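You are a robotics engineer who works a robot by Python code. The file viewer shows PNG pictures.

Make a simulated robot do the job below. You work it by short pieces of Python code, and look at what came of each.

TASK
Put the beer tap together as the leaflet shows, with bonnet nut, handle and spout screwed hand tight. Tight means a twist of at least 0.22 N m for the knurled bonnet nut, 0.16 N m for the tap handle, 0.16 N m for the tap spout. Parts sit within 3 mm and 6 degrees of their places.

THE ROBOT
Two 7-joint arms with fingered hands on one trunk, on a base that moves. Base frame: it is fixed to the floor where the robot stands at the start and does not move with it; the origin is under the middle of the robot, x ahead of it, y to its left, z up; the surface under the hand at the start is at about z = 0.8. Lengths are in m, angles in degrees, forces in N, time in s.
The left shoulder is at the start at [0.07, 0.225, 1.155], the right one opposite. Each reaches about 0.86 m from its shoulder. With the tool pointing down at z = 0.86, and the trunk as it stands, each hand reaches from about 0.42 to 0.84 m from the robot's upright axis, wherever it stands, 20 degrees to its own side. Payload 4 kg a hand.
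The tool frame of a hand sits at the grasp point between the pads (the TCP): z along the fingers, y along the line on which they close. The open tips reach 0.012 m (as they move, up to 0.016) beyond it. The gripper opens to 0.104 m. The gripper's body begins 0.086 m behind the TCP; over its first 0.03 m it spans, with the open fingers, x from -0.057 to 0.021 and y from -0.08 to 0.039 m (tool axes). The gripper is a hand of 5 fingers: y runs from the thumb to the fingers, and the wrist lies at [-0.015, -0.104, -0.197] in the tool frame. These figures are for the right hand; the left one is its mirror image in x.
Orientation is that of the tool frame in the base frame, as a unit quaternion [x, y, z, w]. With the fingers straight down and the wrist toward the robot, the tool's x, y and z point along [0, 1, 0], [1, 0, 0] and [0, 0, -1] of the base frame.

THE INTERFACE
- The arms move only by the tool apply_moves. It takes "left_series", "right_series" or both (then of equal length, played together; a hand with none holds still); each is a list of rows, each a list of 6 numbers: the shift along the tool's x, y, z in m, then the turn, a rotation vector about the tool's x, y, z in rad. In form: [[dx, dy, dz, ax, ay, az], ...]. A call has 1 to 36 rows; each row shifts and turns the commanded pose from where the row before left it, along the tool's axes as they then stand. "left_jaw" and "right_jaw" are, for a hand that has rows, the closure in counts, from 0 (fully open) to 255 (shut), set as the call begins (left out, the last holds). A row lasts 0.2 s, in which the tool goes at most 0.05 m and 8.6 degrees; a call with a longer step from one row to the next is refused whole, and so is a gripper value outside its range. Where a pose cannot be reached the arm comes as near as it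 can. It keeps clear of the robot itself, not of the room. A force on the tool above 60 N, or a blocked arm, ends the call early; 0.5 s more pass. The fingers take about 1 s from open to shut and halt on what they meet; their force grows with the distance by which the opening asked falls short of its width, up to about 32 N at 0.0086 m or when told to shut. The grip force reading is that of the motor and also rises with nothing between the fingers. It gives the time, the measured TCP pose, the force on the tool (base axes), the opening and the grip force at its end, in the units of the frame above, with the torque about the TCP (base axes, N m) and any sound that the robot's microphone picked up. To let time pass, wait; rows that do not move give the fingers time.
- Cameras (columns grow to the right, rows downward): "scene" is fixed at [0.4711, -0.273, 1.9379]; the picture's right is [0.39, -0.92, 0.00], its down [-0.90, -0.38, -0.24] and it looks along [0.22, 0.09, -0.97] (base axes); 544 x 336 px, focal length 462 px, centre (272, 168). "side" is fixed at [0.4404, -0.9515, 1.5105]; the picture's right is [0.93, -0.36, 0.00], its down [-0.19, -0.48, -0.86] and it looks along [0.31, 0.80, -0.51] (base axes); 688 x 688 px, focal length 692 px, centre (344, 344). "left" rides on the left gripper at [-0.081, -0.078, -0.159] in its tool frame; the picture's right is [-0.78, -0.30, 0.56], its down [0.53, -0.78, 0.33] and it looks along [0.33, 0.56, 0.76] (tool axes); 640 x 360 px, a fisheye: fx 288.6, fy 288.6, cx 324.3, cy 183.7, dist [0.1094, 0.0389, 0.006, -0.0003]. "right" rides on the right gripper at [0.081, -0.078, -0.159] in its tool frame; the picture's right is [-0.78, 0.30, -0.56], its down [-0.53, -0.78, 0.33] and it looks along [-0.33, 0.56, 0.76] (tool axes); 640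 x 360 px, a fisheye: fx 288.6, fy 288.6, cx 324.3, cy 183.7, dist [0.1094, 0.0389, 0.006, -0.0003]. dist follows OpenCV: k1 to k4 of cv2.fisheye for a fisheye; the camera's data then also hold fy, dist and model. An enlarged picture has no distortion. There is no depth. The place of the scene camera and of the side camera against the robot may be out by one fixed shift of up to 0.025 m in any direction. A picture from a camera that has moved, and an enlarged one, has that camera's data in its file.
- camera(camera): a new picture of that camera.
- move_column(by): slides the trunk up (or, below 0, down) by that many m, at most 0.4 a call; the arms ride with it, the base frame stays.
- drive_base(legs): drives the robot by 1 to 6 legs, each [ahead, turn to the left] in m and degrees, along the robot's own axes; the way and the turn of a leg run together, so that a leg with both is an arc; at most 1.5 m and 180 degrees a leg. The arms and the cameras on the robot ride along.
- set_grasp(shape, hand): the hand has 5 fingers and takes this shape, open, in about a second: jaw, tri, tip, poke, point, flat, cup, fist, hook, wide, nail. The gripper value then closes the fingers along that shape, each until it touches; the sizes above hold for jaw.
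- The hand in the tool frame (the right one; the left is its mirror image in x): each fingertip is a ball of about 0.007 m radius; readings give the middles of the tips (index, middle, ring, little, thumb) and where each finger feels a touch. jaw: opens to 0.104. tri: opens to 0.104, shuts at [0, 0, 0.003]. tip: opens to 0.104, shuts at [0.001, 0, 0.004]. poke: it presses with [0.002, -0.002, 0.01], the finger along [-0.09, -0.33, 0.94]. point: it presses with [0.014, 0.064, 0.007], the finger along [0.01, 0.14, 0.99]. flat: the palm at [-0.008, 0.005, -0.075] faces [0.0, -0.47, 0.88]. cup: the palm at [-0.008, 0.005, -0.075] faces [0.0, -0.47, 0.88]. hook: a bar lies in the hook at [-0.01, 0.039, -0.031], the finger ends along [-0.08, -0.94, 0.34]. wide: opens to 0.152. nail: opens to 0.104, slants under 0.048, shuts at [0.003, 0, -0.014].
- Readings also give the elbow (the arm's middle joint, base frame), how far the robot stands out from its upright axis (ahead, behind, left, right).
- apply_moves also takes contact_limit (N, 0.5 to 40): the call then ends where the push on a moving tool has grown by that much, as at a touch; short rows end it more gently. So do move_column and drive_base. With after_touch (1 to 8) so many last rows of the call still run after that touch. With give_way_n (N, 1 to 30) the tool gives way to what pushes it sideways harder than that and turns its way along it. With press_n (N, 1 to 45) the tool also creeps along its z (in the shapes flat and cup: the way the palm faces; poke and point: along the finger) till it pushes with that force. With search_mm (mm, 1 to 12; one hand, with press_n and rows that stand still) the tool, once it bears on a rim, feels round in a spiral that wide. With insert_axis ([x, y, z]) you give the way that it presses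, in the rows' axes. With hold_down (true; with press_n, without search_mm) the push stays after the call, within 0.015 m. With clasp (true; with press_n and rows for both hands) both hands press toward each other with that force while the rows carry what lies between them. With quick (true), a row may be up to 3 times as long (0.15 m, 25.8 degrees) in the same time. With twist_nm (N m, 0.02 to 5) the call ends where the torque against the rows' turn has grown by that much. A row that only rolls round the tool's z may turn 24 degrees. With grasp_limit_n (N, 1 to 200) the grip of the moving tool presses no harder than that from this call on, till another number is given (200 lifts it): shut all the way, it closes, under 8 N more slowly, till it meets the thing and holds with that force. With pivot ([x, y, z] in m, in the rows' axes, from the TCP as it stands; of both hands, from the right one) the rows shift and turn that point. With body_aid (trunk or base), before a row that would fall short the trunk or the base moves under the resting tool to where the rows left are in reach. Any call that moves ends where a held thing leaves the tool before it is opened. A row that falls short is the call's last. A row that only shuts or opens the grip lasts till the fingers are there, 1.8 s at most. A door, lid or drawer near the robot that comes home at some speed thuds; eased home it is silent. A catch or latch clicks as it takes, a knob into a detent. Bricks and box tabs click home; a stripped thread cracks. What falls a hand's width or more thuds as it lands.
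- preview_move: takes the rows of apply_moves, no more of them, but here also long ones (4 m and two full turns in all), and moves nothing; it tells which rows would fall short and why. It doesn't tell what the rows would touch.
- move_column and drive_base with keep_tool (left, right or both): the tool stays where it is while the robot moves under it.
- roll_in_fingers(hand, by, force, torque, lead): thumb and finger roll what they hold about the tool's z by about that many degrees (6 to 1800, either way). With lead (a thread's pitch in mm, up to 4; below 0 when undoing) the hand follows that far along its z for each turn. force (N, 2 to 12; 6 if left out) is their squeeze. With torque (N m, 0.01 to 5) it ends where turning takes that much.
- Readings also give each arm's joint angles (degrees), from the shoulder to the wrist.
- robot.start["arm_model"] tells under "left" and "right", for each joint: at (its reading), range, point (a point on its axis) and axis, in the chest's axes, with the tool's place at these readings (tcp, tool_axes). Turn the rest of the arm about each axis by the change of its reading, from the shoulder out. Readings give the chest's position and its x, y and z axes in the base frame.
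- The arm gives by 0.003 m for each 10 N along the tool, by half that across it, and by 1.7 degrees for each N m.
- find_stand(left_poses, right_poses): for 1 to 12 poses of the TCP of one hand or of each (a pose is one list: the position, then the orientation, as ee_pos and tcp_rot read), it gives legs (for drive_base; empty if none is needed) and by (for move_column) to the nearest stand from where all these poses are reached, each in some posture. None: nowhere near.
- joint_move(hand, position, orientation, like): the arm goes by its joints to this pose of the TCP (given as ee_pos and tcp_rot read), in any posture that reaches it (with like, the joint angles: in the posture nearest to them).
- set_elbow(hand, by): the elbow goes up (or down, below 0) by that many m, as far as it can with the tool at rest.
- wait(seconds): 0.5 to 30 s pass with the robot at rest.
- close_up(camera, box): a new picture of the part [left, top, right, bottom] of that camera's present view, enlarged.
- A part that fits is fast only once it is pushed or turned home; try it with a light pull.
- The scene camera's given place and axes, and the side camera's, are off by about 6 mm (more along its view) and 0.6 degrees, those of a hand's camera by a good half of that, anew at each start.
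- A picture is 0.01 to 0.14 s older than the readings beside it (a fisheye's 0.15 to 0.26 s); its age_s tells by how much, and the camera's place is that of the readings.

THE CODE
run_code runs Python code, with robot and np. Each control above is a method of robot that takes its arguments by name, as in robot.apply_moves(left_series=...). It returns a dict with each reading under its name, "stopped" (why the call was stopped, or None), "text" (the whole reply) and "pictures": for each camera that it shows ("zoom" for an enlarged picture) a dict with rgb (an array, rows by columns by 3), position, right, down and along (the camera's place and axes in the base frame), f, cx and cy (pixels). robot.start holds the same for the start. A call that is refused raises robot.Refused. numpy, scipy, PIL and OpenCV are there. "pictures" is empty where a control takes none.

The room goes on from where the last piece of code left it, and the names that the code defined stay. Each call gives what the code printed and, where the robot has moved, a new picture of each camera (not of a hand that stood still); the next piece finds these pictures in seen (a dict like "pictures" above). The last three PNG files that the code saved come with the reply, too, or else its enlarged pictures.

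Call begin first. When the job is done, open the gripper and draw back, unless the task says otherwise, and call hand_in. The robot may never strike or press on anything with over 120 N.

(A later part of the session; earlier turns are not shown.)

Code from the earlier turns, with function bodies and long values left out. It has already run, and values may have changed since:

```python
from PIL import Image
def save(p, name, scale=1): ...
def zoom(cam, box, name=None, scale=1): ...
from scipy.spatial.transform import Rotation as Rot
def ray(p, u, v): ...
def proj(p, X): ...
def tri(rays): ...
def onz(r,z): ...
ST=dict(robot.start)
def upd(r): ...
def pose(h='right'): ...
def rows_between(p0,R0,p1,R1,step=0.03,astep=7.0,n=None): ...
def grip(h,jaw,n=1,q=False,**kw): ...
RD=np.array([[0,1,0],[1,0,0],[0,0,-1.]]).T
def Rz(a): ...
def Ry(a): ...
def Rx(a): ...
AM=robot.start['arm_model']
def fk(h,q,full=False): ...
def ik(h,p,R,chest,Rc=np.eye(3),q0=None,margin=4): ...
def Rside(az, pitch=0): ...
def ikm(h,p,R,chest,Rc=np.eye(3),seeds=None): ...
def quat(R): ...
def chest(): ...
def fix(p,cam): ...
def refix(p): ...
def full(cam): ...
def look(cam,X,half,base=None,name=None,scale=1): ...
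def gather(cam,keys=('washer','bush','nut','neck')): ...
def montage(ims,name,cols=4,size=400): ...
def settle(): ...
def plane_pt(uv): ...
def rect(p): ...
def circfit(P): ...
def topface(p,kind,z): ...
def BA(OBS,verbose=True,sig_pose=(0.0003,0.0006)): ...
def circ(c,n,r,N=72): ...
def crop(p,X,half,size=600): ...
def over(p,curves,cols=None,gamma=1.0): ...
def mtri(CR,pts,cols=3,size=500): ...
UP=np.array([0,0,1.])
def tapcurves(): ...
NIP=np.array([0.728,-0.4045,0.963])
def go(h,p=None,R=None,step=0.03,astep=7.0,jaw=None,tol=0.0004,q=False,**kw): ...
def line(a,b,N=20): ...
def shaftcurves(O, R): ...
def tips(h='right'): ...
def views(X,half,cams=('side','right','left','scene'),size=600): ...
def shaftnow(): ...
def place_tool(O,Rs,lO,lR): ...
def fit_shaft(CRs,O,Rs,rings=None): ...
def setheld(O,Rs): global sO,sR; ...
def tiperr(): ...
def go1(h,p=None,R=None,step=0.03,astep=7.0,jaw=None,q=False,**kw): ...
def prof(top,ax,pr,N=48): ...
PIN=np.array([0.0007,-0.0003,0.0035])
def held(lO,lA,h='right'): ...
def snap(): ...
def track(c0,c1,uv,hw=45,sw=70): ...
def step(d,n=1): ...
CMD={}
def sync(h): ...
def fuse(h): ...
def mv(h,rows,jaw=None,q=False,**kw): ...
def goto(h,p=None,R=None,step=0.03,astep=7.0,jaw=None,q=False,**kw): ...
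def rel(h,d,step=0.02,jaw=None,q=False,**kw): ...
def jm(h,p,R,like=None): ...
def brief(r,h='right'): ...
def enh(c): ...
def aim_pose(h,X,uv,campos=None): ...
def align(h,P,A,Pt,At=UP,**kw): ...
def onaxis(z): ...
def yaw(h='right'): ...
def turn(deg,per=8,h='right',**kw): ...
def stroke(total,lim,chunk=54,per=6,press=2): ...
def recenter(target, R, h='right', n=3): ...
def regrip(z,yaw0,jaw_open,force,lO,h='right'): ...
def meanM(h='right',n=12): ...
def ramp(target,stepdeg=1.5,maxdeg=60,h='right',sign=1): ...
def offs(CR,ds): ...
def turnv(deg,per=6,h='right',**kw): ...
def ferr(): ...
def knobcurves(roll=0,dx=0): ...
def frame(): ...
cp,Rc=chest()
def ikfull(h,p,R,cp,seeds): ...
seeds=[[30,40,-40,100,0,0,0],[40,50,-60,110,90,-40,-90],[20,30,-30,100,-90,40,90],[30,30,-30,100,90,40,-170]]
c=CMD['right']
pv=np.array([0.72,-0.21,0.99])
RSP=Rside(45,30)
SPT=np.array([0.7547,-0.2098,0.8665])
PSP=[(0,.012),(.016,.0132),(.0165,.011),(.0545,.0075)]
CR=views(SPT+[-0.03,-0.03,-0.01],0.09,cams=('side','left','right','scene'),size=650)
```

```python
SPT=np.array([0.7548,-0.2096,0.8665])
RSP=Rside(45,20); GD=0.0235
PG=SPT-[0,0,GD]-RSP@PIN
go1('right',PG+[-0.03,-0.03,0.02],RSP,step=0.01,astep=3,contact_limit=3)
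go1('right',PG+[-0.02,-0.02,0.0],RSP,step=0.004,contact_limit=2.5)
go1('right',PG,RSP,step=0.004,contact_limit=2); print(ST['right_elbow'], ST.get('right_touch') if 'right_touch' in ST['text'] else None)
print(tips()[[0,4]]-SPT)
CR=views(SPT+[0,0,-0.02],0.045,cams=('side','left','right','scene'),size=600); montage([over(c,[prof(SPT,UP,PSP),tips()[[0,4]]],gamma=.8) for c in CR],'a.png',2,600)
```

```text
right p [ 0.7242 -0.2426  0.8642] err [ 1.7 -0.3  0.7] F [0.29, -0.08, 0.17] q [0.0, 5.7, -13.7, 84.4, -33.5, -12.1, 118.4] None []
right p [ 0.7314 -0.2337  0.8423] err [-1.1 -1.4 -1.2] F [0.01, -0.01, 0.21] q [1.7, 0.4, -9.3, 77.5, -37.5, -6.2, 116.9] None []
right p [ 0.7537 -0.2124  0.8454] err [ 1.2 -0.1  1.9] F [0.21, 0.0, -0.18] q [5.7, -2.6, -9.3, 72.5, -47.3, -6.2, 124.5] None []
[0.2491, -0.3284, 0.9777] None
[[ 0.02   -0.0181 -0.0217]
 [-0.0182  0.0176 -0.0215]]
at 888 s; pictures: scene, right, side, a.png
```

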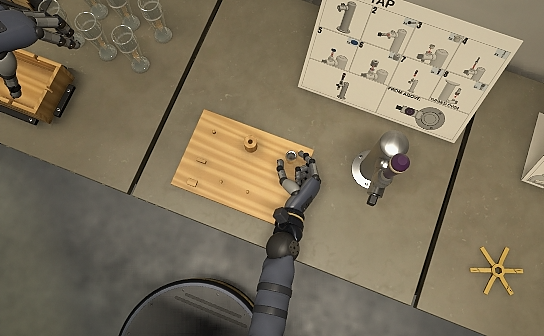

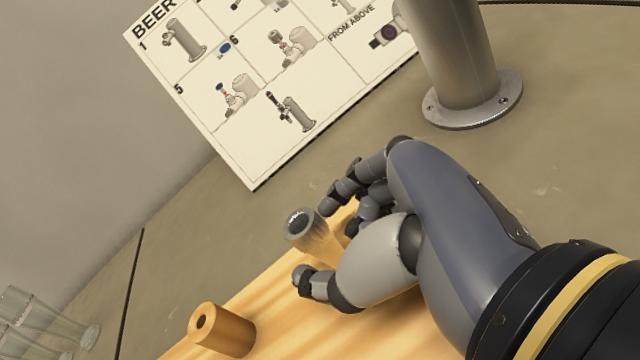

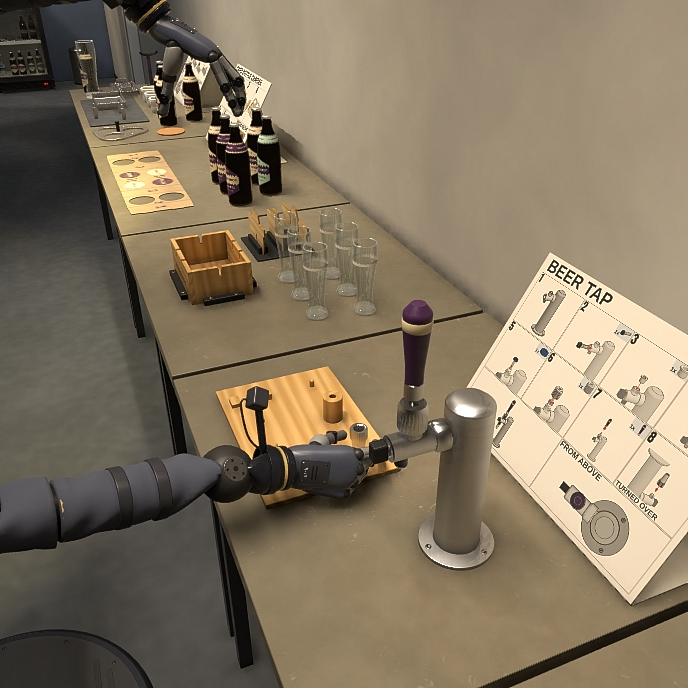

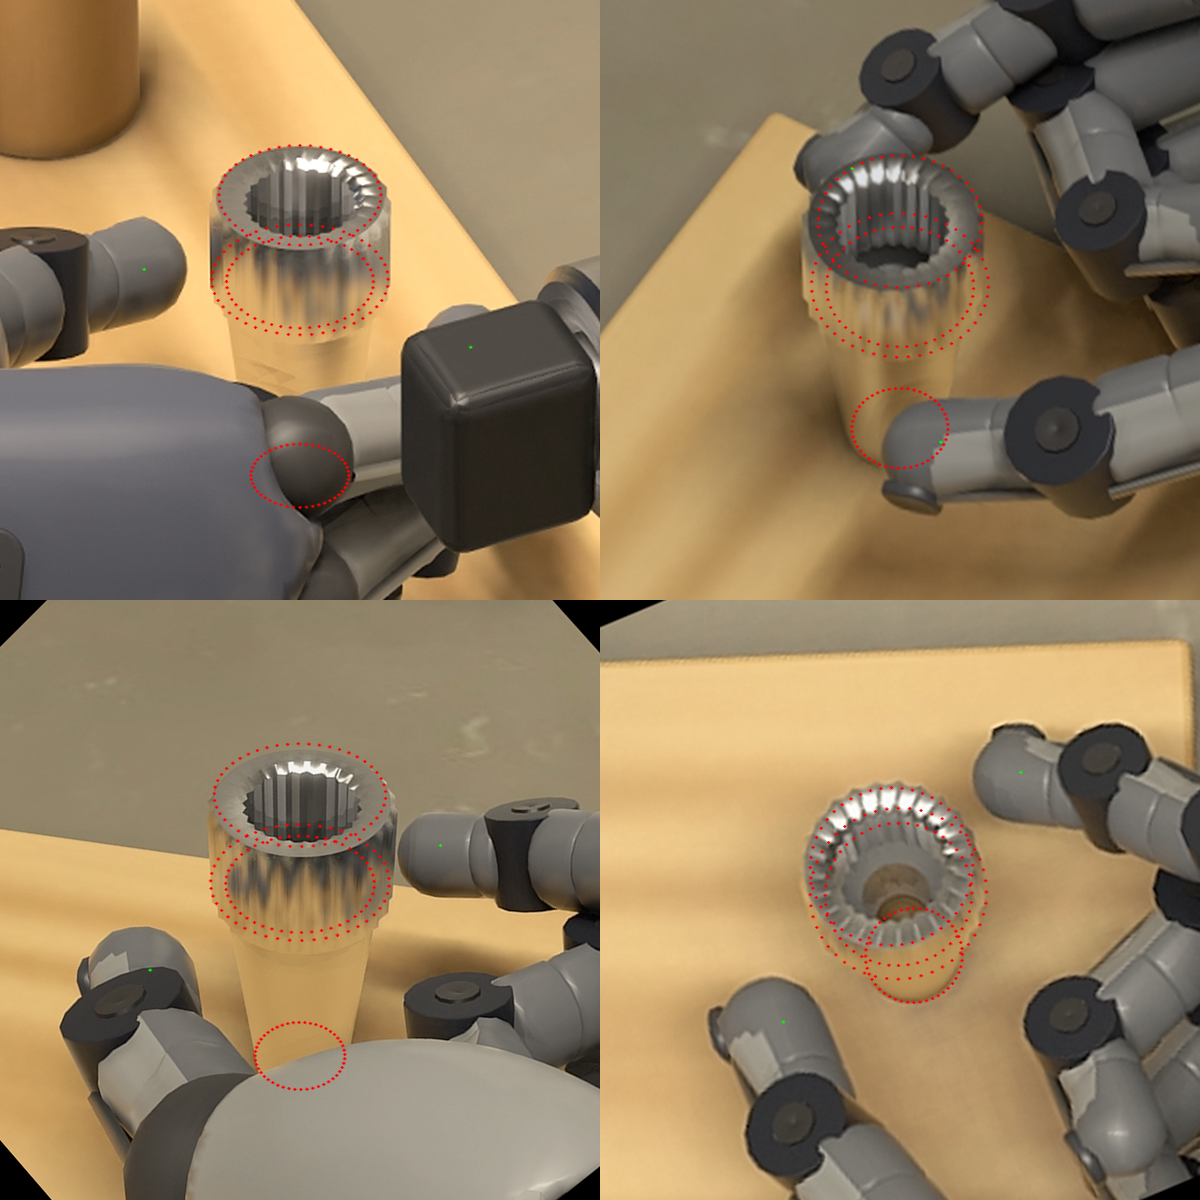

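```python
rel('right',[0,0,-0.002],q=True,contact_limit=3)
r=grip('right',255,n=5,grasp_limit_n=14); print(ST['right_fingertips'], tips()[[0,4]]-SPT)
r=rel('right',[0,0,0.035],step=0.003,contact_limit=8); r=settle(); brief(r)
O=SPT+[0,0,0.035]; PSP=[(0,.012),(.0175,.0132),(.0545,.0075)]
CR=views(O+[0,0,-0.025],0.045,cams=('side','left','right','scene'),size=600); montage([over(c,[prof(O,UP,PSP),tips()[[0,4]]],gamma=.8) for c in CR],'a.png',2,600)
```

```text
t=890.6 right p=[ 0.7536 -0.2125  0.842 ] F=[-0.06, -0.02, -0.02] M=[0.02, -0.01, 0.02] w=0.0183 gf=6.6 stop=None right_touch: [[0.0011, 0.0097, 0.0022], -, -, -, [0.0012, -0.0103, 0.0028]]
[[0.0005, 0.0151, 0.0034], [-0.0082, -0.0025, -0.0565], [-0.0244, -0.0064, -0.0641], [-0.0363, -0.0057, -0.0694], [-0.0008, -0.016, 0.0029]] [[ 0.0119 -0.0112 -0.0252]
 [-0.0108  0.0101 -0.0263]]
t=893.4 right p=[ 0.7532 -0.2122  0.8761] F=[-0.6, -0.7, 0.1] M=[0.0, -0.02, -0.03] w=0.0162 gf=13.9 stop=None right_touch: [[0.001, 0.0113, 0.0032], -, -, -, [0.001, -0.0088, 0.0027]]
t=893.9 right p=[ 0.7532 -0.2124  0.876 ] F=[-0.05, 0.36, -0.71] M=[0.01, 0.01, 0.0] w=0.0162 gf=13.9 stop=None right_touch: [[0.0006, 0.0113, 0.0033], -, -, -, [0.0015, -0.0088, 0.0022]]
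at 894 s; pictures: scene, right, side, a.png
```

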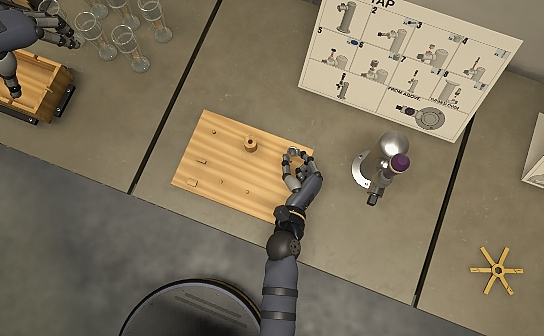

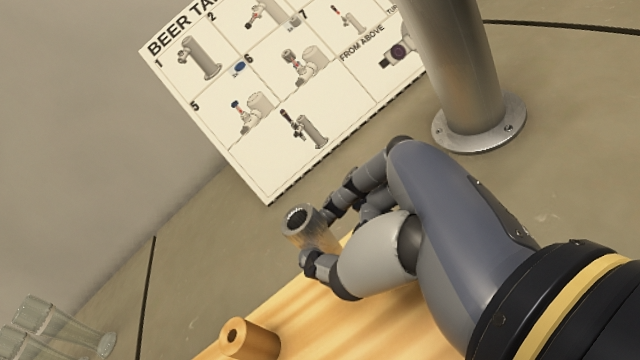

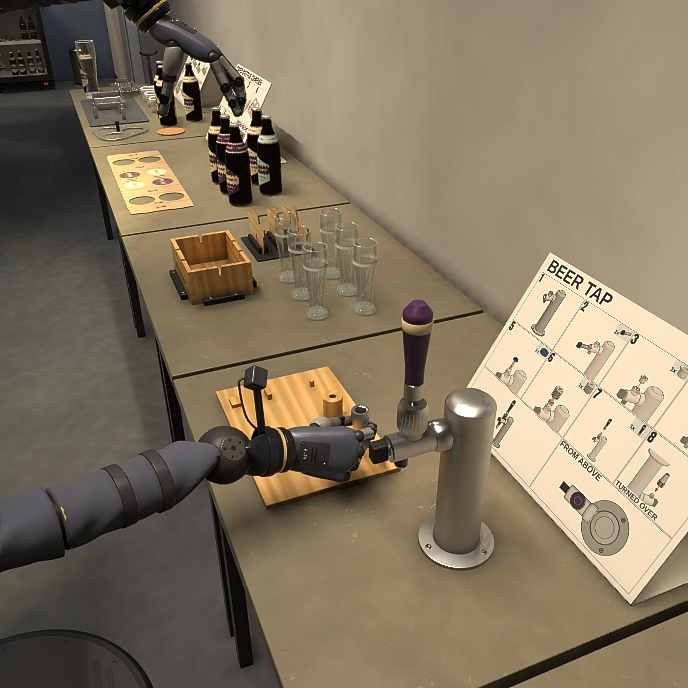

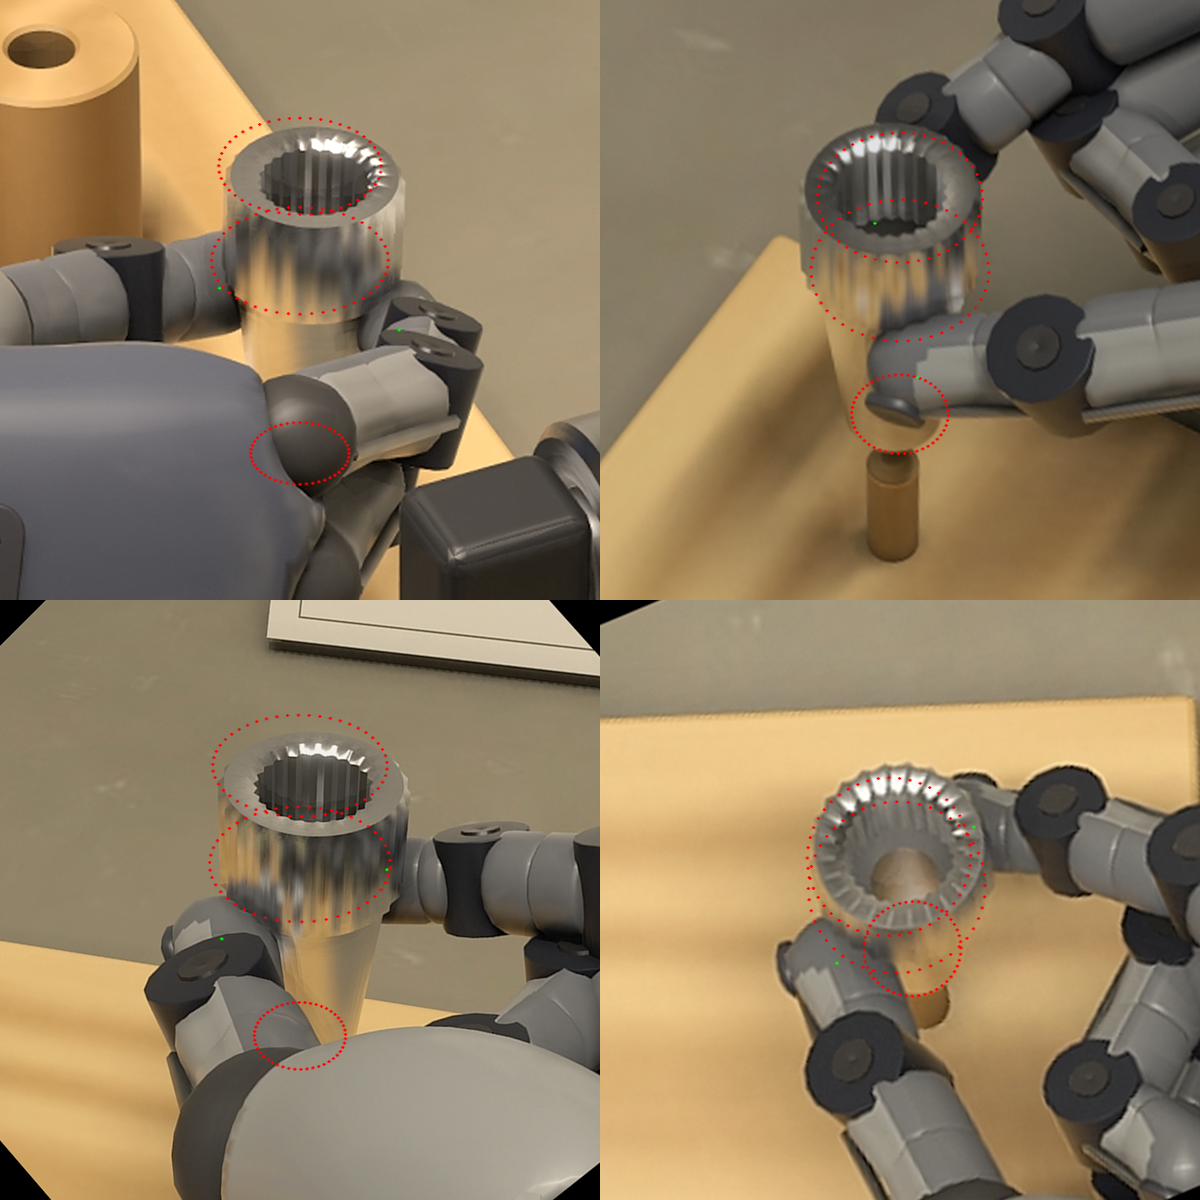

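```python
Sn=mtri(CR,[(315,176),(897,848)],2,600); c=CMD['right']; spO=c[1].T@(Sn-c[0]); print('spout top in tool',spO*1000, 'expected', (PIN+RSP.T@[0,0,.0235])*1000)
cp,Rc=chest()
for campos,uv in [((0.62,-0.04,1.06),(450,100)),((0.64,-0.02,1.05),(480,130))]:
    b=full('left'); p,R=pose('left'); o,d=ray(b,*uv); lo=R.T@(o-p); dl=R.T@d
    t=NIP-np.array(campos); t/=np.linalg.norm(t)
    for roll in (-30,0,30):
        R0=Rz(-50)@Ry(-45)@RD; d0=R0@dl; ax=np.cross(d0,t); R1=Rot.from_rotvec(t*np.radians(roll)).as_matrix()@Rot.from_rotvec(ax/np.linalg.norm(ax)*np.arccos(d0@t)).as_matrix()@R0
        pt=np.array(campos)-R1@lo
        print(campos,uv,roll,'tcp',pt.round(3),'thumb',(pt+R1@[0,-.06,0]).round(2),'fing',(pt+R1@[0.02,.06,0]).round(2),ikfull('left',pt,R1,cp,[[70,30,-60,80,-110,80,-130],[70,30,-60,80,70,-80,30],[40,30,-40,100,0,-40,0]])[:2])
```

```text
[ 0.7567 -0.2107  0.8998] [0.1 0.1]
spout top in tool [22.9405  1.4999 -4.3285] expected [22.7828 -0.3    -4.5375]
(0.62, -0.04, 1.06) (450, 100) -30 tcp [ 0.726 -0.144  0.935] thumb [ 0.68 -0.11  0.91] fing [ 0.78 -0.17  0.95] [(44, [42, 21, -55, 67, 110, -32, -41], [0.4, 0.21, 1.08]), (41, [38, 18, -46, 67, 102, -37, -39], [0.39, 0.19, 1.06])]
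(0.62, -0.04, 1.06) (450, 100) 0 tcp [ 0.763 -0.146  0.981] thumb [ 0.74 -0.1   0.94] fing [ 0.8  -0.18  1.02] [(43, [45, 20, -52, 68, 112, -32, -69], [0.42, 0.2, 1.09]), (40, [41, 17, -44, 68, 103, -37, -66], [0.41, 0.19, 1.07])]
(0.62, -0.04, 1.06) (450, 100) 30 tcp [ 0.773 -0.158  1.039] thumb [ 0.78 -0.11  1.  ] fing [ 0.79 -0.2   1.08] [(44, [48, 22, -54, 75, 114, -30, -94], [0.43, 0.21, 1.1]), (44, [48, 22, -55, 75, 115, -30, -95], [0.43, 0.21, 1.11])]
(0.64, -0.02, 1.05) (480, 130) -30 tcp [ 0.754 -0.134  0.941] thumb [ 0.71 -0.11  0.91] fing [ 0.81 -0.15  0.96] [(39, [40, 16, -45, 58, 120, -37, -55], [0.4, 0.18, 1.07]), (38, [38, 15, -42, 58, 116, -39, -54], [0.4, 0.18, 1.06])]
(0.64, -0.02, 1.05) (480, 130) 0 tcp [ 0.783 -0.139  0.993] thumb [ 0.76 -0.11  0.95] fing [ 0.82 -0.17  1.04] [(41, [70, 22, -105, 58, 33, 35, 49], [0.48, 0.21, 1.19]), (33, [40, 10, -31, 58, 111, -47, -81], [0.41, 0.15, 1.06])]
(0.64, -0.02, 1.05) (480, 130) 30 tcp [ 0.782 -0.153  1.051] thumb [ 0.79 -0.11  1.01] fing [ 0.79 -0.19  1.1 ] [(47, [62, 25, -80, 64, -3, 34, 43], [0.46, 0.23, 1.16]), (36, [43, 14, -37, 64, 119, -47, -108], [0.42, 0.17, 1.08])]
at 894 s; pictures: none, as the robot has not moved
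```

```python
import inspect
r=robot.wait(seconds=0.5); upd(r)
print(r['text'])
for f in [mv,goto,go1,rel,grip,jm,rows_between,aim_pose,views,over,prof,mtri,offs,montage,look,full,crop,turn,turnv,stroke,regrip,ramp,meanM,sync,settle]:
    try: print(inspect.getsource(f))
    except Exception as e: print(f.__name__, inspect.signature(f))
```

```text
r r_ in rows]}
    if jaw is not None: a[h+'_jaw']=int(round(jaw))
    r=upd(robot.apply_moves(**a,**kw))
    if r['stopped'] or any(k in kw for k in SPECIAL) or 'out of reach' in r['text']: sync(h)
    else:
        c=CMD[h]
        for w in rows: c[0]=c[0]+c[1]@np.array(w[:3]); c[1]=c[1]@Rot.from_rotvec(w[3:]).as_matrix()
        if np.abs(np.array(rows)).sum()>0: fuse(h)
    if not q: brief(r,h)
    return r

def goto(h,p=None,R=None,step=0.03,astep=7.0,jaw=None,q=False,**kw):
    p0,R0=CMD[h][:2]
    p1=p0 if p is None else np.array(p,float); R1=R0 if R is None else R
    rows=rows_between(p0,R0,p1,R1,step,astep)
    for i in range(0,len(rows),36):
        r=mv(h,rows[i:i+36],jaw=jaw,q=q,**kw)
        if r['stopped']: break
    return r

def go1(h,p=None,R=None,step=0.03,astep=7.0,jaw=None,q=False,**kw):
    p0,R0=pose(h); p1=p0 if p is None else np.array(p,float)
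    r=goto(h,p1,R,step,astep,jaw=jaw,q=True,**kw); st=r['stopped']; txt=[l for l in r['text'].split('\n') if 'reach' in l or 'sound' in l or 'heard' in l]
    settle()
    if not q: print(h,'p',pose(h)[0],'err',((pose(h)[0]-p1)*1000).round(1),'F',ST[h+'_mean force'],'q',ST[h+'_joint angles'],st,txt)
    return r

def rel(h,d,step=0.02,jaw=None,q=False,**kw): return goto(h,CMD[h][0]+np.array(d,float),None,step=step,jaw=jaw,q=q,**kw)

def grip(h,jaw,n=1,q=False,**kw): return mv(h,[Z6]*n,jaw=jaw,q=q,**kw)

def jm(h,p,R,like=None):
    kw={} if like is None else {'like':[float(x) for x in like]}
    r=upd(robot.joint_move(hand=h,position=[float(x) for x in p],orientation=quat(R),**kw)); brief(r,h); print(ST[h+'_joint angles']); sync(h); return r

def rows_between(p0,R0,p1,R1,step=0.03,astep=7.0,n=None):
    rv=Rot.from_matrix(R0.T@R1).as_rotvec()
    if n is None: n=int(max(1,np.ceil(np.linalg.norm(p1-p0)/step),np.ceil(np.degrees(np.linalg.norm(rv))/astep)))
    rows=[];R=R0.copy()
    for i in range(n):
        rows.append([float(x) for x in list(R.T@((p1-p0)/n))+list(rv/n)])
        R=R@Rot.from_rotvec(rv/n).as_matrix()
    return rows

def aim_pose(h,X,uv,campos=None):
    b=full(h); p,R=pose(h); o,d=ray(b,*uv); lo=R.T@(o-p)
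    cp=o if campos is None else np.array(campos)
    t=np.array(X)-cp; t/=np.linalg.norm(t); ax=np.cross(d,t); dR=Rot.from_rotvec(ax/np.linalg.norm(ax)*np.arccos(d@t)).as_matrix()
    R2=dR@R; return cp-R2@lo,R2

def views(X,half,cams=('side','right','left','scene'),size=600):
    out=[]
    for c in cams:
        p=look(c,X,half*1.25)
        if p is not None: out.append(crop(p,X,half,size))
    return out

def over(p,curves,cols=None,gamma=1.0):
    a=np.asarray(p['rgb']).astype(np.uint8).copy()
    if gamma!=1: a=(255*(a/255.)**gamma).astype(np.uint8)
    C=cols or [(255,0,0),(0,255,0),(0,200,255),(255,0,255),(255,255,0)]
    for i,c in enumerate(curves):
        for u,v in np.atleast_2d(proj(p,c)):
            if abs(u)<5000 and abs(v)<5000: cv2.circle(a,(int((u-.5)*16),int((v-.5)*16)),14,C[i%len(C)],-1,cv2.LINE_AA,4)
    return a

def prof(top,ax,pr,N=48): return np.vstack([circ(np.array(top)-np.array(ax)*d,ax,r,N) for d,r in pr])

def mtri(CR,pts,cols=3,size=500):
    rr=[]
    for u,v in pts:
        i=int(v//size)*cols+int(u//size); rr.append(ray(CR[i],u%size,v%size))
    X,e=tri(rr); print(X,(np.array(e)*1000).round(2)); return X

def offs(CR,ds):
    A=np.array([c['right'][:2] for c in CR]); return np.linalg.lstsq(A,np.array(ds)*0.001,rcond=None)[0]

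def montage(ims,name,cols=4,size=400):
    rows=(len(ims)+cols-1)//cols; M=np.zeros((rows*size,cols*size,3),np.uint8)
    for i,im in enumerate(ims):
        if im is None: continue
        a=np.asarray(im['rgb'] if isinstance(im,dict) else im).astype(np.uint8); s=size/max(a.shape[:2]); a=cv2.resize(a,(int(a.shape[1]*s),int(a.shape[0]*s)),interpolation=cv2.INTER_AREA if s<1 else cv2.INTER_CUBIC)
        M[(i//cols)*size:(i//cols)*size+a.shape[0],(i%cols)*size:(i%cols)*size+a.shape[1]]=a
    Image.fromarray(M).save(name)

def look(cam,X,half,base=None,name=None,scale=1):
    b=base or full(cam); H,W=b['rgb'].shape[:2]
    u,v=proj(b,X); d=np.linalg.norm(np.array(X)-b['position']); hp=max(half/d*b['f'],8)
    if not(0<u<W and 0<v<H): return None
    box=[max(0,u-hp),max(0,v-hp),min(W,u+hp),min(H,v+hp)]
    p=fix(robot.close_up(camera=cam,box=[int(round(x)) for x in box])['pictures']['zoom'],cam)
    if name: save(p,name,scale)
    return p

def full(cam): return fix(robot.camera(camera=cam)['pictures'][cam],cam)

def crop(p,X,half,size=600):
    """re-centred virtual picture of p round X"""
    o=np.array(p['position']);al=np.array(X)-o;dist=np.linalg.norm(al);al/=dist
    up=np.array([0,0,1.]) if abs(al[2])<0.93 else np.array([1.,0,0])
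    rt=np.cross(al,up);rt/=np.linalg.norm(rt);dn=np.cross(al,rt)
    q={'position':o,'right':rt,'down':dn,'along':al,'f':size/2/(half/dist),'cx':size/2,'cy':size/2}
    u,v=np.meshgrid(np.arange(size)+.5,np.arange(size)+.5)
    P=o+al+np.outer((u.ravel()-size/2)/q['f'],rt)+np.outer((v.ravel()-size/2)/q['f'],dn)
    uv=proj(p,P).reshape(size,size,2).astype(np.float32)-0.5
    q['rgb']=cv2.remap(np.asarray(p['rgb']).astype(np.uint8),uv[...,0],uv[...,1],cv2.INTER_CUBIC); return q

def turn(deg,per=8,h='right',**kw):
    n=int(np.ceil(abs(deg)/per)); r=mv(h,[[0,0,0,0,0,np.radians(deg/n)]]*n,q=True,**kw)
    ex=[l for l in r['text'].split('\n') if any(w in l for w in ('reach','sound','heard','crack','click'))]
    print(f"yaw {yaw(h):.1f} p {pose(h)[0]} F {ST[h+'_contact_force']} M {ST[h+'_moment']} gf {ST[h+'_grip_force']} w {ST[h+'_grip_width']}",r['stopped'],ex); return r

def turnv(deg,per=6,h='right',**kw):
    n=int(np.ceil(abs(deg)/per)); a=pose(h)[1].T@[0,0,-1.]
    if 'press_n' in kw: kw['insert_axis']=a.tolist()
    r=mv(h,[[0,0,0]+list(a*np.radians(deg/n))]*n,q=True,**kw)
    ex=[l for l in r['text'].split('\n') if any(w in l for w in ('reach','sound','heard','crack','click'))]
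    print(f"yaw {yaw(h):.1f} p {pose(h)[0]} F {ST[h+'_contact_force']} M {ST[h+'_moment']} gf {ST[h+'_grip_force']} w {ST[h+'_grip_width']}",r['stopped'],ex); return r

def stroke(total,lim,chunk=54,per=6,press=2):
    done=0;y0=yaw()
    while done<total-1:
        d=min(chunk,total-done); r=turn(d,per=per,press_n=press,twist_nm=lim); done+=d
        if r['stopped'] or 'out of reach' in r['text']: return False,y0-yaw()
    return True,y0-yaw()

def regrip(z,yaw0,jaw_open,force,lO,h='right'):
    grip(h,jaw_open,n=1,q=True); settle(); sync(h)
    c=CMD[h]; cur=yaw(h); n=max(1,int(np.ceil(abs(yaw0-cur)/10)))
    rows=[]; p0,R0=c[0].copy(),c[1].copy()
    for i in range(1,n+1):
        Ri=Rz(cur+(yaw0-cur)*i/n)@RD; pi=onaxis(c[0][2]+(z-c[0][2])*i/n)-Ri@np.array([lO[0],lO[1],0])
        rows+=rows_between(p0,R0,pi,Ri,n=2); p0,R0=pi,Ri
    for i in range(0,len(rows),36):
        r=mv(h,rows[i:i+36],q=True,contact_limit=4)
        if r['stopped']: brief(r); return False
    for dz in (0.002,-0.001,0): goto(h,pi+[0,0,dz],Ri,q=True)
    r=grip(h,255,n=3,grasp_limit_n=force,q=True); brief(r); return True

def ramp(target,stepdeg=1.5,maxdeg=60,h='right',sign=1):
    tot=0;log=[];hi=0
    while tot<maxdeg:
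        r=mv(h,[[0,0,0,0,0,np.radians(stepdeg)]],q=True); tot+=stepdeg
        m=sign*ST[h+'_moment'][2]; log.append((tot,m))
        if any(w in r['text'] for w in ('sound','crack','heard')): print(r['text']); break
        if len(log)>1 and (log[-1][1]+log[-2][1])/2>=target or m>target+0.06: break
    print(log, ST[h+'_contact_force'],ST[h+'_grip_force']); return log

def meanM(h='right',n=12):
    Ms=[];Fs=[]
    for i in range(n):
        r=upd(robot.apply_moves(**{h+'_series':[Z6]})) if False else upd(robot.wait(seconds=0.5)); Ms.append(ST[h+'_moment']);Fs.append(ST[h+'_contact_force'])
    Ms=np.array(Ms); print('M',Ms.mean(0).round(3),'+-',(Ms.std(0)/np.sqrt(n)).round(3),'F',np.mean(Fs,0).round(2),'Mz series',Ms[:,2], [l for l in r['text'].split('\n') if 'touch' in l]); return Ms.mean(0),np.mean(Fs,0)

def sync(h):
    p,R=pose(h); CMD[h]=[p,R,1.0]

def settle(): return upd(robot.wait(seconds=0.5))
at 894 s; pictures: scene, side
```

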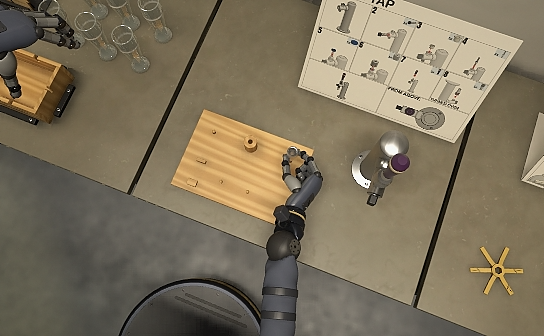

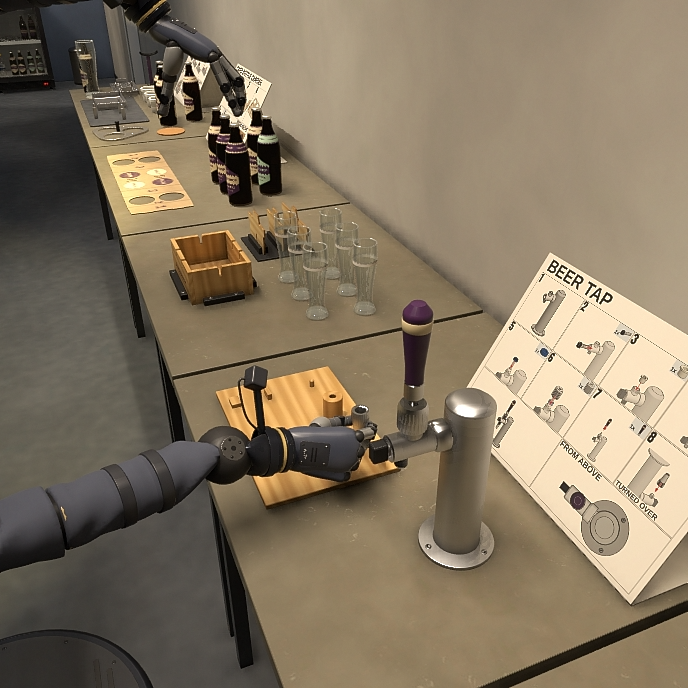

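```python
print(r['text'])
print(PSP, NIP, spO)
p,R=pose('right'); top=p+R@spO
CR=views(top+[0,0,-0.02],0.05,cams=('side','right','scene'))
CN=views(NIP+[0,0,0.005],0.04,cams=('side','right'))
montage(CR+CN,'m.png',cols=3,size=500)
```

```text
clock: 894.4
left_ee_pos: [0.6403, 0.1809, 1.2502]
left_tcp_rot: [0.819, 0.574, 0.001, 0.0]
left_contact_force: [-0.1, -0.1, -0.4]
left_mean force: [0.05, 0.01, -0.45]
left_moment: [0.0, -0.03, -0.02]
left_grip_width: 0.1038
left_grip_force: 0.1
left_shape: jaw
left_fingertips: [[-0.0057, 0.0588, 0.002], [0.011, 0.0596, 0.0027], [0.0282, 0.0606, 0.0004], [0.0423, 0.0575, -0.0198], [-0.0003, -0.0593, 0.0021]]
left_joint angles: [137.4, 66.8, -121.5, 108.7, -81.2, 61.6, -160.7]
left_elbow: [0.2905, 0.4018, 1.4035]
right_ee_pos: [0.7532, -0.2125, 0.876]
right_tcp_rot: [0.756, 0.314, 0.531, -0.22]
right_contact_force: [-0.8, 0.2, -0.2]
right_mean force: [0.33, -0.07, -0.94]
right_moment: [0.0, -0.01, 0.0]
right_grip_width: 0.0162
right_grip_force: 13.6
right_shape: tip
right_fingertips: [[0.0005, 0.0151, 0.0034], [-0.0076, -0.002, -0.0587], [-0.0245, -0.0033, -0.0649], [-0.037, -0.0063, -0.0705], [-0.0001, -0.0141, 0.0037]]
right_touch: [[0.0014, 0.0109, 0.0036], -, -, -, [0.0007, -0.0089, 0.0029]]
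right_joint angles: [6.0, 4.1, -17.7, 80.1, -41.0, -15.3, 126.6]
right_elbow: [0.2496, -0.3637, 0.9762]
trunk travel left (down, up): [-0.799, 0.141]
robot x, y, heading: [0.1274, -0.1269, 1.1]
stands out: [0.651, 0.27, 0.597, 0.308]
chest position: [0.1239, -0.1266, 1.3041]
chest axes: [[0.9998, 0.0201, -0.0002], [-0.0201, 0.9998, -0.0001], [0.0002, 0.0001, 1.0]]
[(0, 0.012), (0.0175, 0.0132), (0.0545, 0.0075)] [ 0.728  -0.4045  0.963 ] [ 0.0229  0.0015 -0.0043]
at 894 s; pictures: m.png
```

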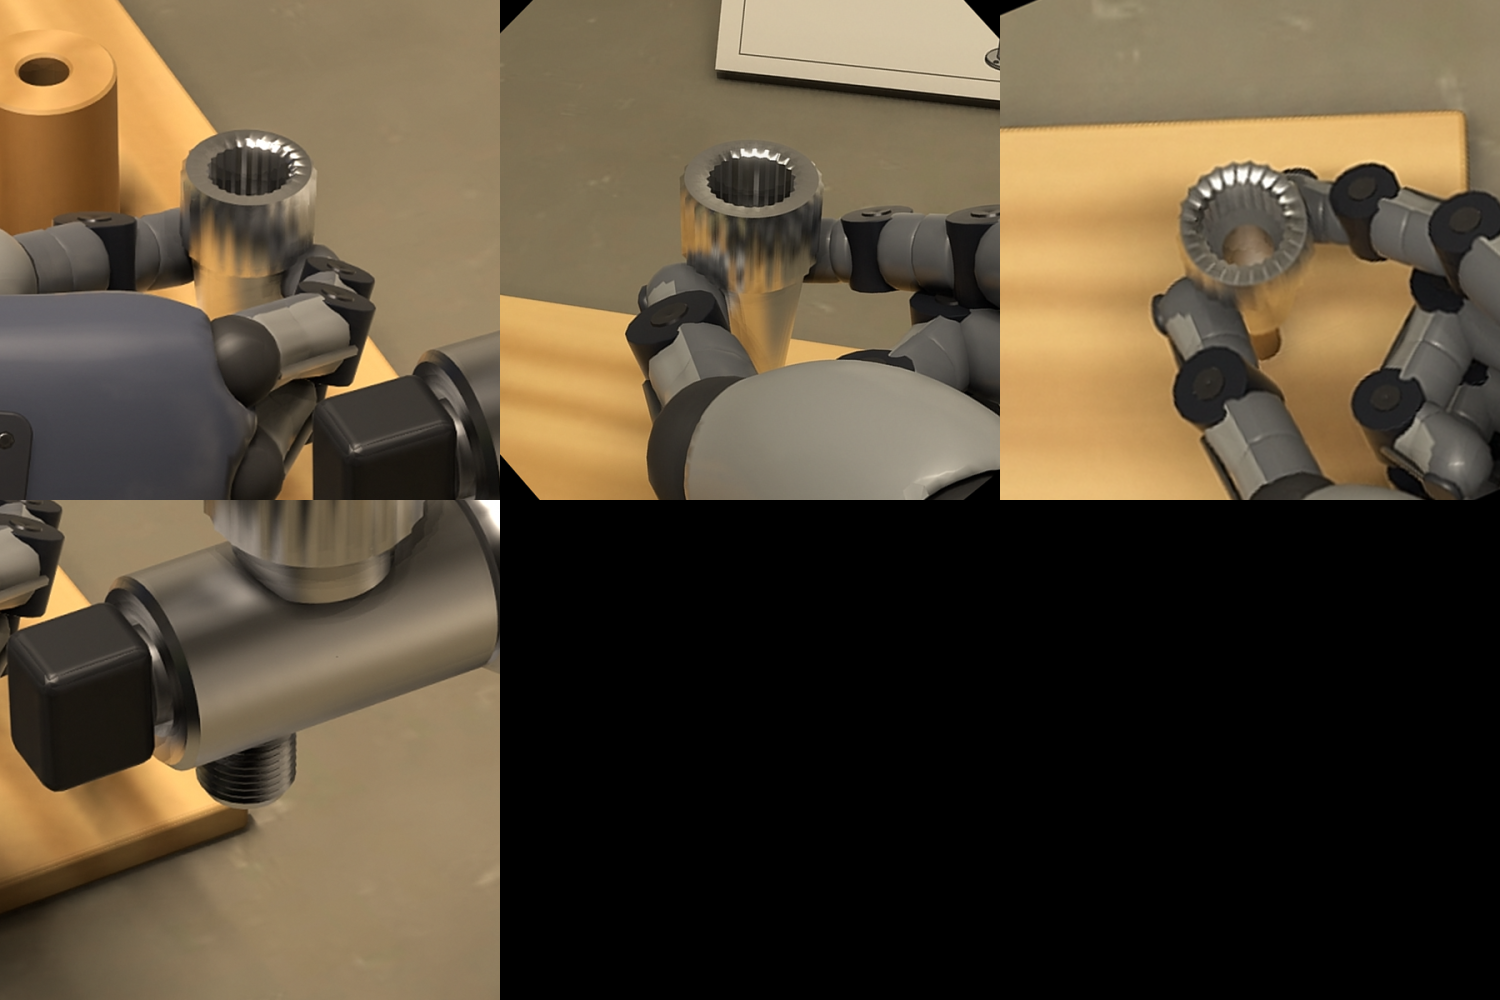

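```python
sync('right')
def sp_pose(topw,phi,th=20):
    R=Rside(phi,th); return np.array(topw)-R@spO,R
p1,R1=sp_pose([0.7567,-0.2107,0.91],45); go1('right',p1,R1,step=0.005,contact_limit=4)
p1,R1=sp_pose([0.722,-0.26,0.91],35); go1('right',p1,R1,step=0.01,contact_limit=4)
p1,R1=sp_pose([0.722,-0.33,0.91],20); 
print(robot.preview_move(right_series=rows_between(*CMD['right'][:2],p1,R1,0.02))['text'])
go1('right',p1,R1,step=0.01,contact_limit=4)
print(ST['right_grip_width'],ST['right_grip_force'])
```

```text
right p [ 0.753  -0.213   0.8876] err [ 0.  -0.7  0.6] F [-0.15, -0.13, -0.54] q [6.4, 6.2, -20.2, 82.4, -39.5, -18.2, 127.5] None []
right p [ 0.7173 -0.2611  0.8883] err [-0.7 -0.2  1.3] F [-0.1, -0.06, -0.7] q [-2.6, 3.4, -14.1, 91.1, -50.0, -23.4, 133.3] None []
every row is in reach
right fingertips at the last pose, as now bent (base frame): [[0.725, -0.342, 0.886], [0.661, -0.347, 0.9], [0.65, -0.349, 0.886], [0.641, -0.35, 0.877], [0.714, -0.316, 0.885]]
right p [ 0.7162 -0.3289  0.8866] err [-1.7  1.  -0.4] F [-0.37, -0.21, -0.29] q [-3.7, 0.5, -8.8, 91.4, -62.6, -31.5, 144.7] None []
0.0161 14.3
at 903 s; pictures: scene, right, side
```

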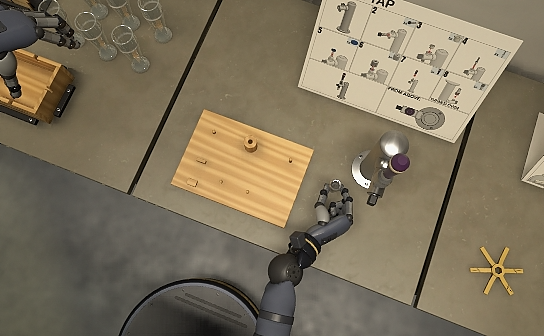

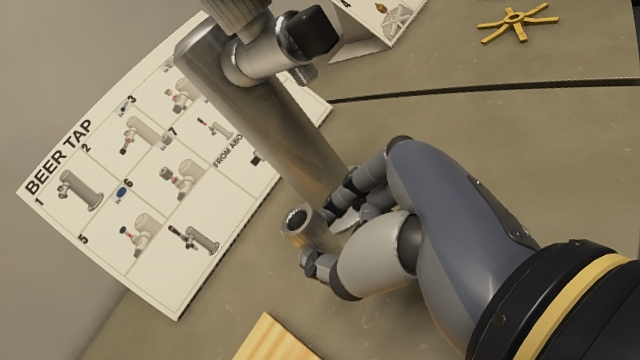

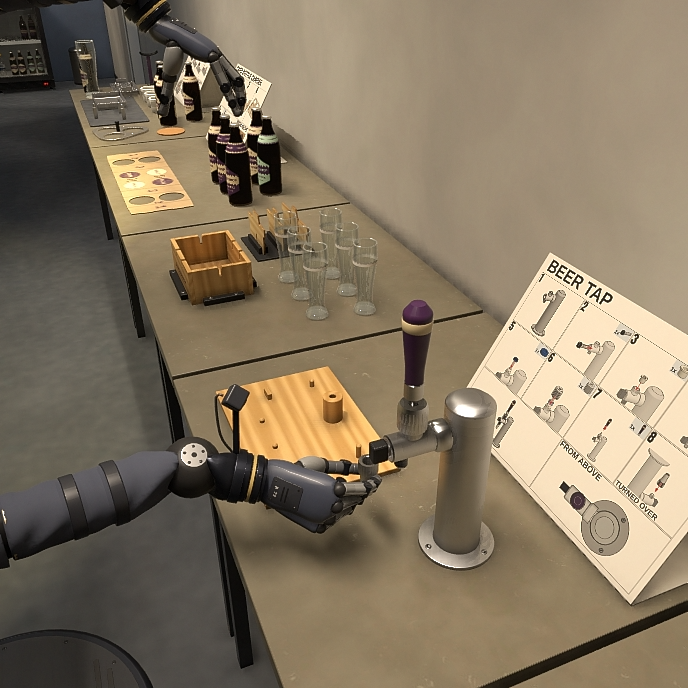

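```python
def nipcurves(N=None,r=0.008):
    N=NIP if N is None else np.array(N)
    return [circ(N,UP,r,32),circ(N+[0,0,0.008],UP,r,32)]
CN=views(NIP+[0,0,0.004],0.022,cams=('side','right'),size=700)
montage([over(c,nipcurves(),gamma=0.7) for c in CN]+[over(c,[],gamma=0.7) for c in CN],'m.png',cols=2,size=700)
z=robot.close_up(camera='side',box=[590,420,688,540])['pictures']['zoom']; Image.fromarray(np.asarray(z['rgb']).astype(np.uint8)).save('l8.png')
```

```text
at 903 s; pictures: m.png, l8.png
```

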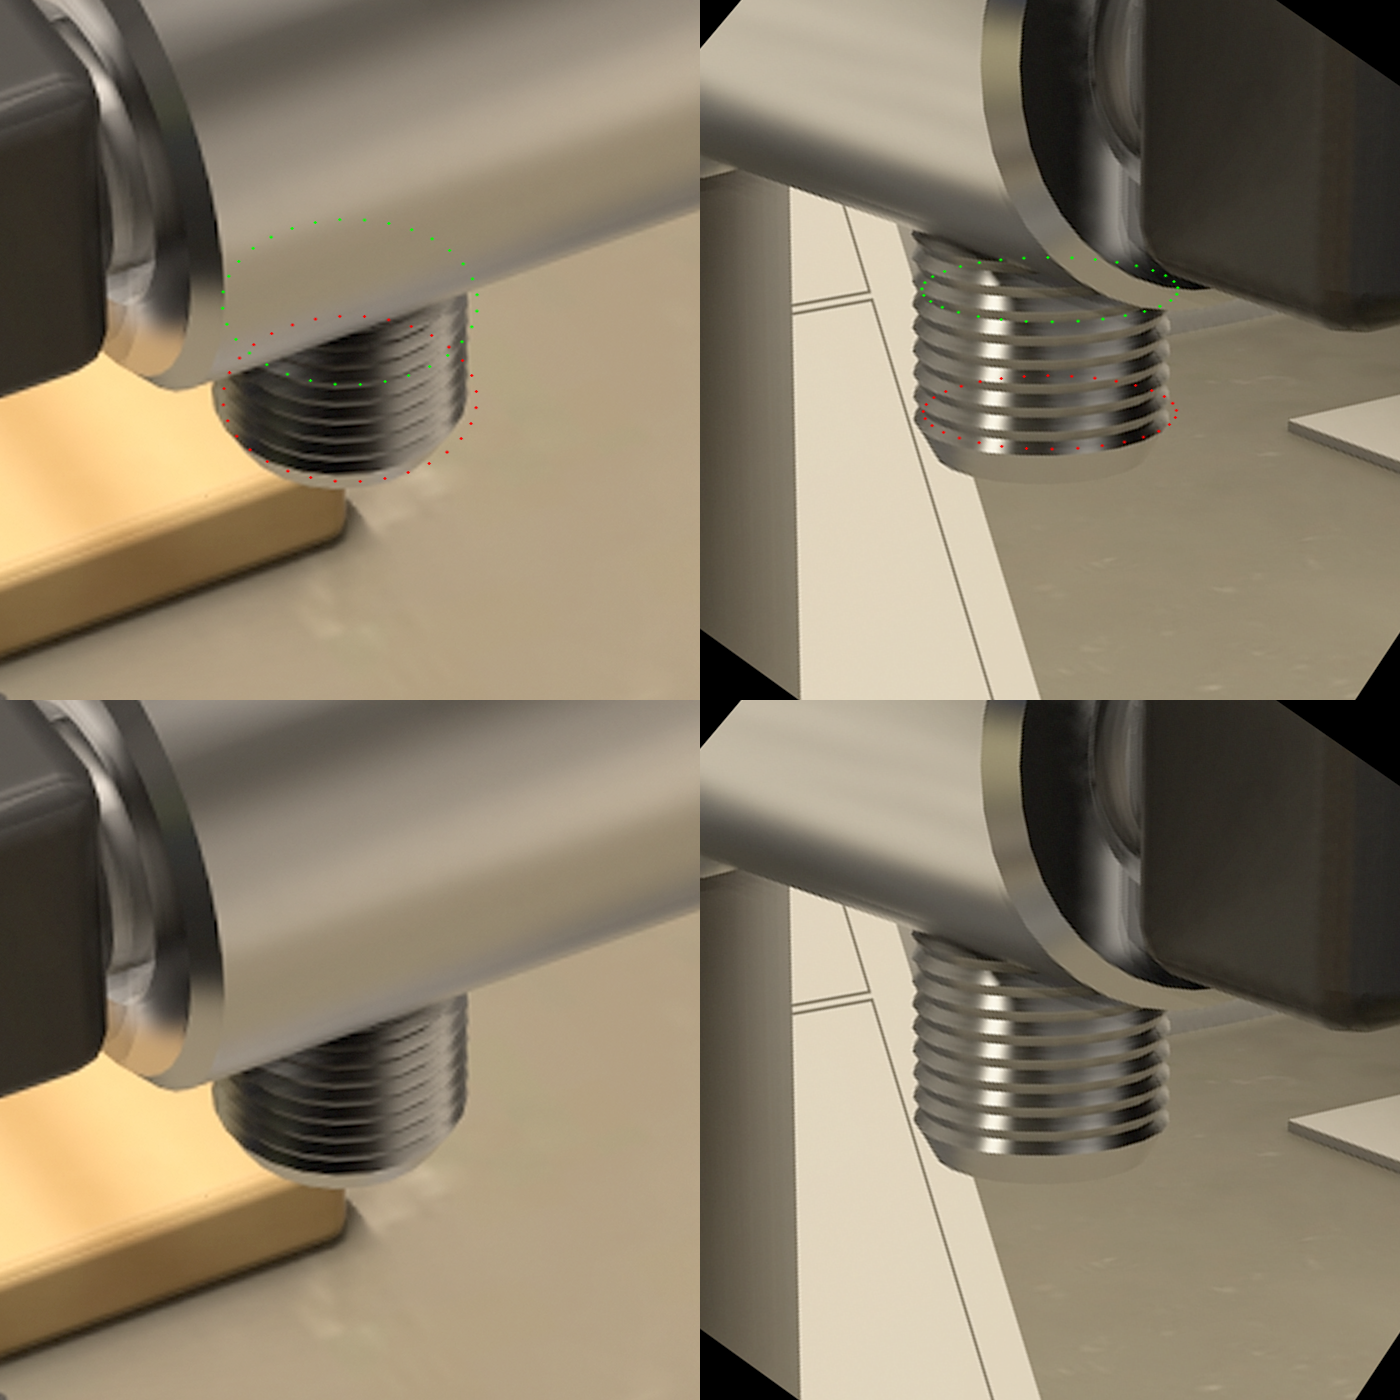

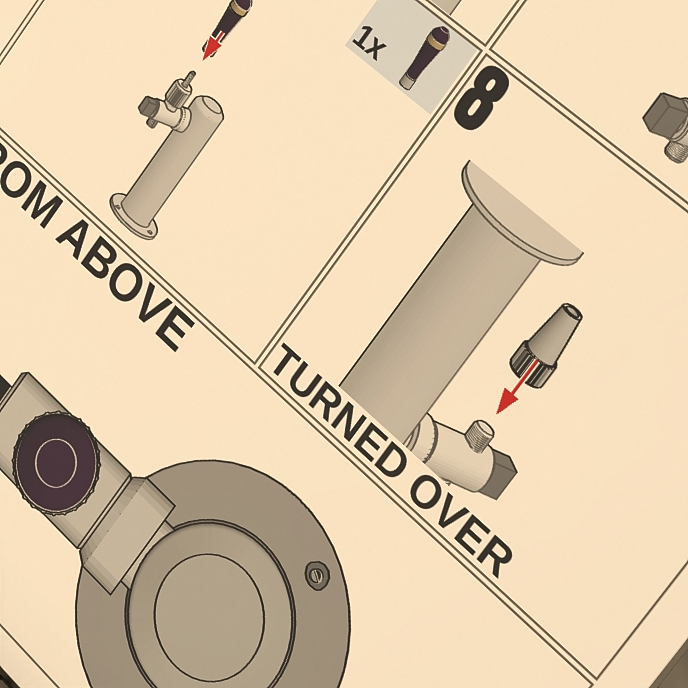

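```python
d=offs(CN,[-0.57,-0.5]); NIP=np.array([NIP[0]+d[0],NIP[1]+d[1],0.9605]); print(NIP)
p1,R1=sp_pose([NIP[0],NIP[1],0.91],5); 
print(robot.preview_move(right_series=rows_between(*CMD['right'][:2],p1,R1,0.02))['text'])
go1('right',p1,R1,step=0.01,contact_limit=3)
p1,R1=sp_pose([NIP[0],NIP[1],0.94],5); go1('right',p1,R1,step=0.005,contact_limit=3)
def spcurves(h='right'):
    p,R=pose(h); t=p+R@spO; a=R@spA
    return [prof(t,a,PSP)]
spA=Rside(45,20).T@UP
CN=views(NIP+[0,0,-0.02],0.04,cams=('side','right'),size=700)
montage([over(c,nipcurves(r=0.0065)[:1]+spcurves(),gamma=0.7) for c in CN],'m.png',cols=2,size=700)
```

```text
[ 0.7278 -0.4037  0.9605]
every row is in reach
right fingertips at the last pose, as now bent (base frame): [[0.728, -0.417, 0.886], [0.665, -0.406, 0.9], [0.653, -0.405, 0.886], [0.644, -0.403, 0.877], [0.725, -0.389, 0.886]]
right p [ 0.7225 -0.4009  0.8883] err [-1.4  1.7  1.3] F [-0.01, -0.09, -0.73] q [-0.3, -0.1, -5.0, 88.0, -68.7, -41.7, 152.9] None []
right p [ 0.7233 -0.4033  0.9186] err [-0.6 -0.7  1.6] F [-0.17, 0.38, -0.81] q [0.1, 4.7, -9.7, 93.9, -60.7, -48.3, 148.4] None []
at 909 s; pictures: scene, right, side, m.png
```

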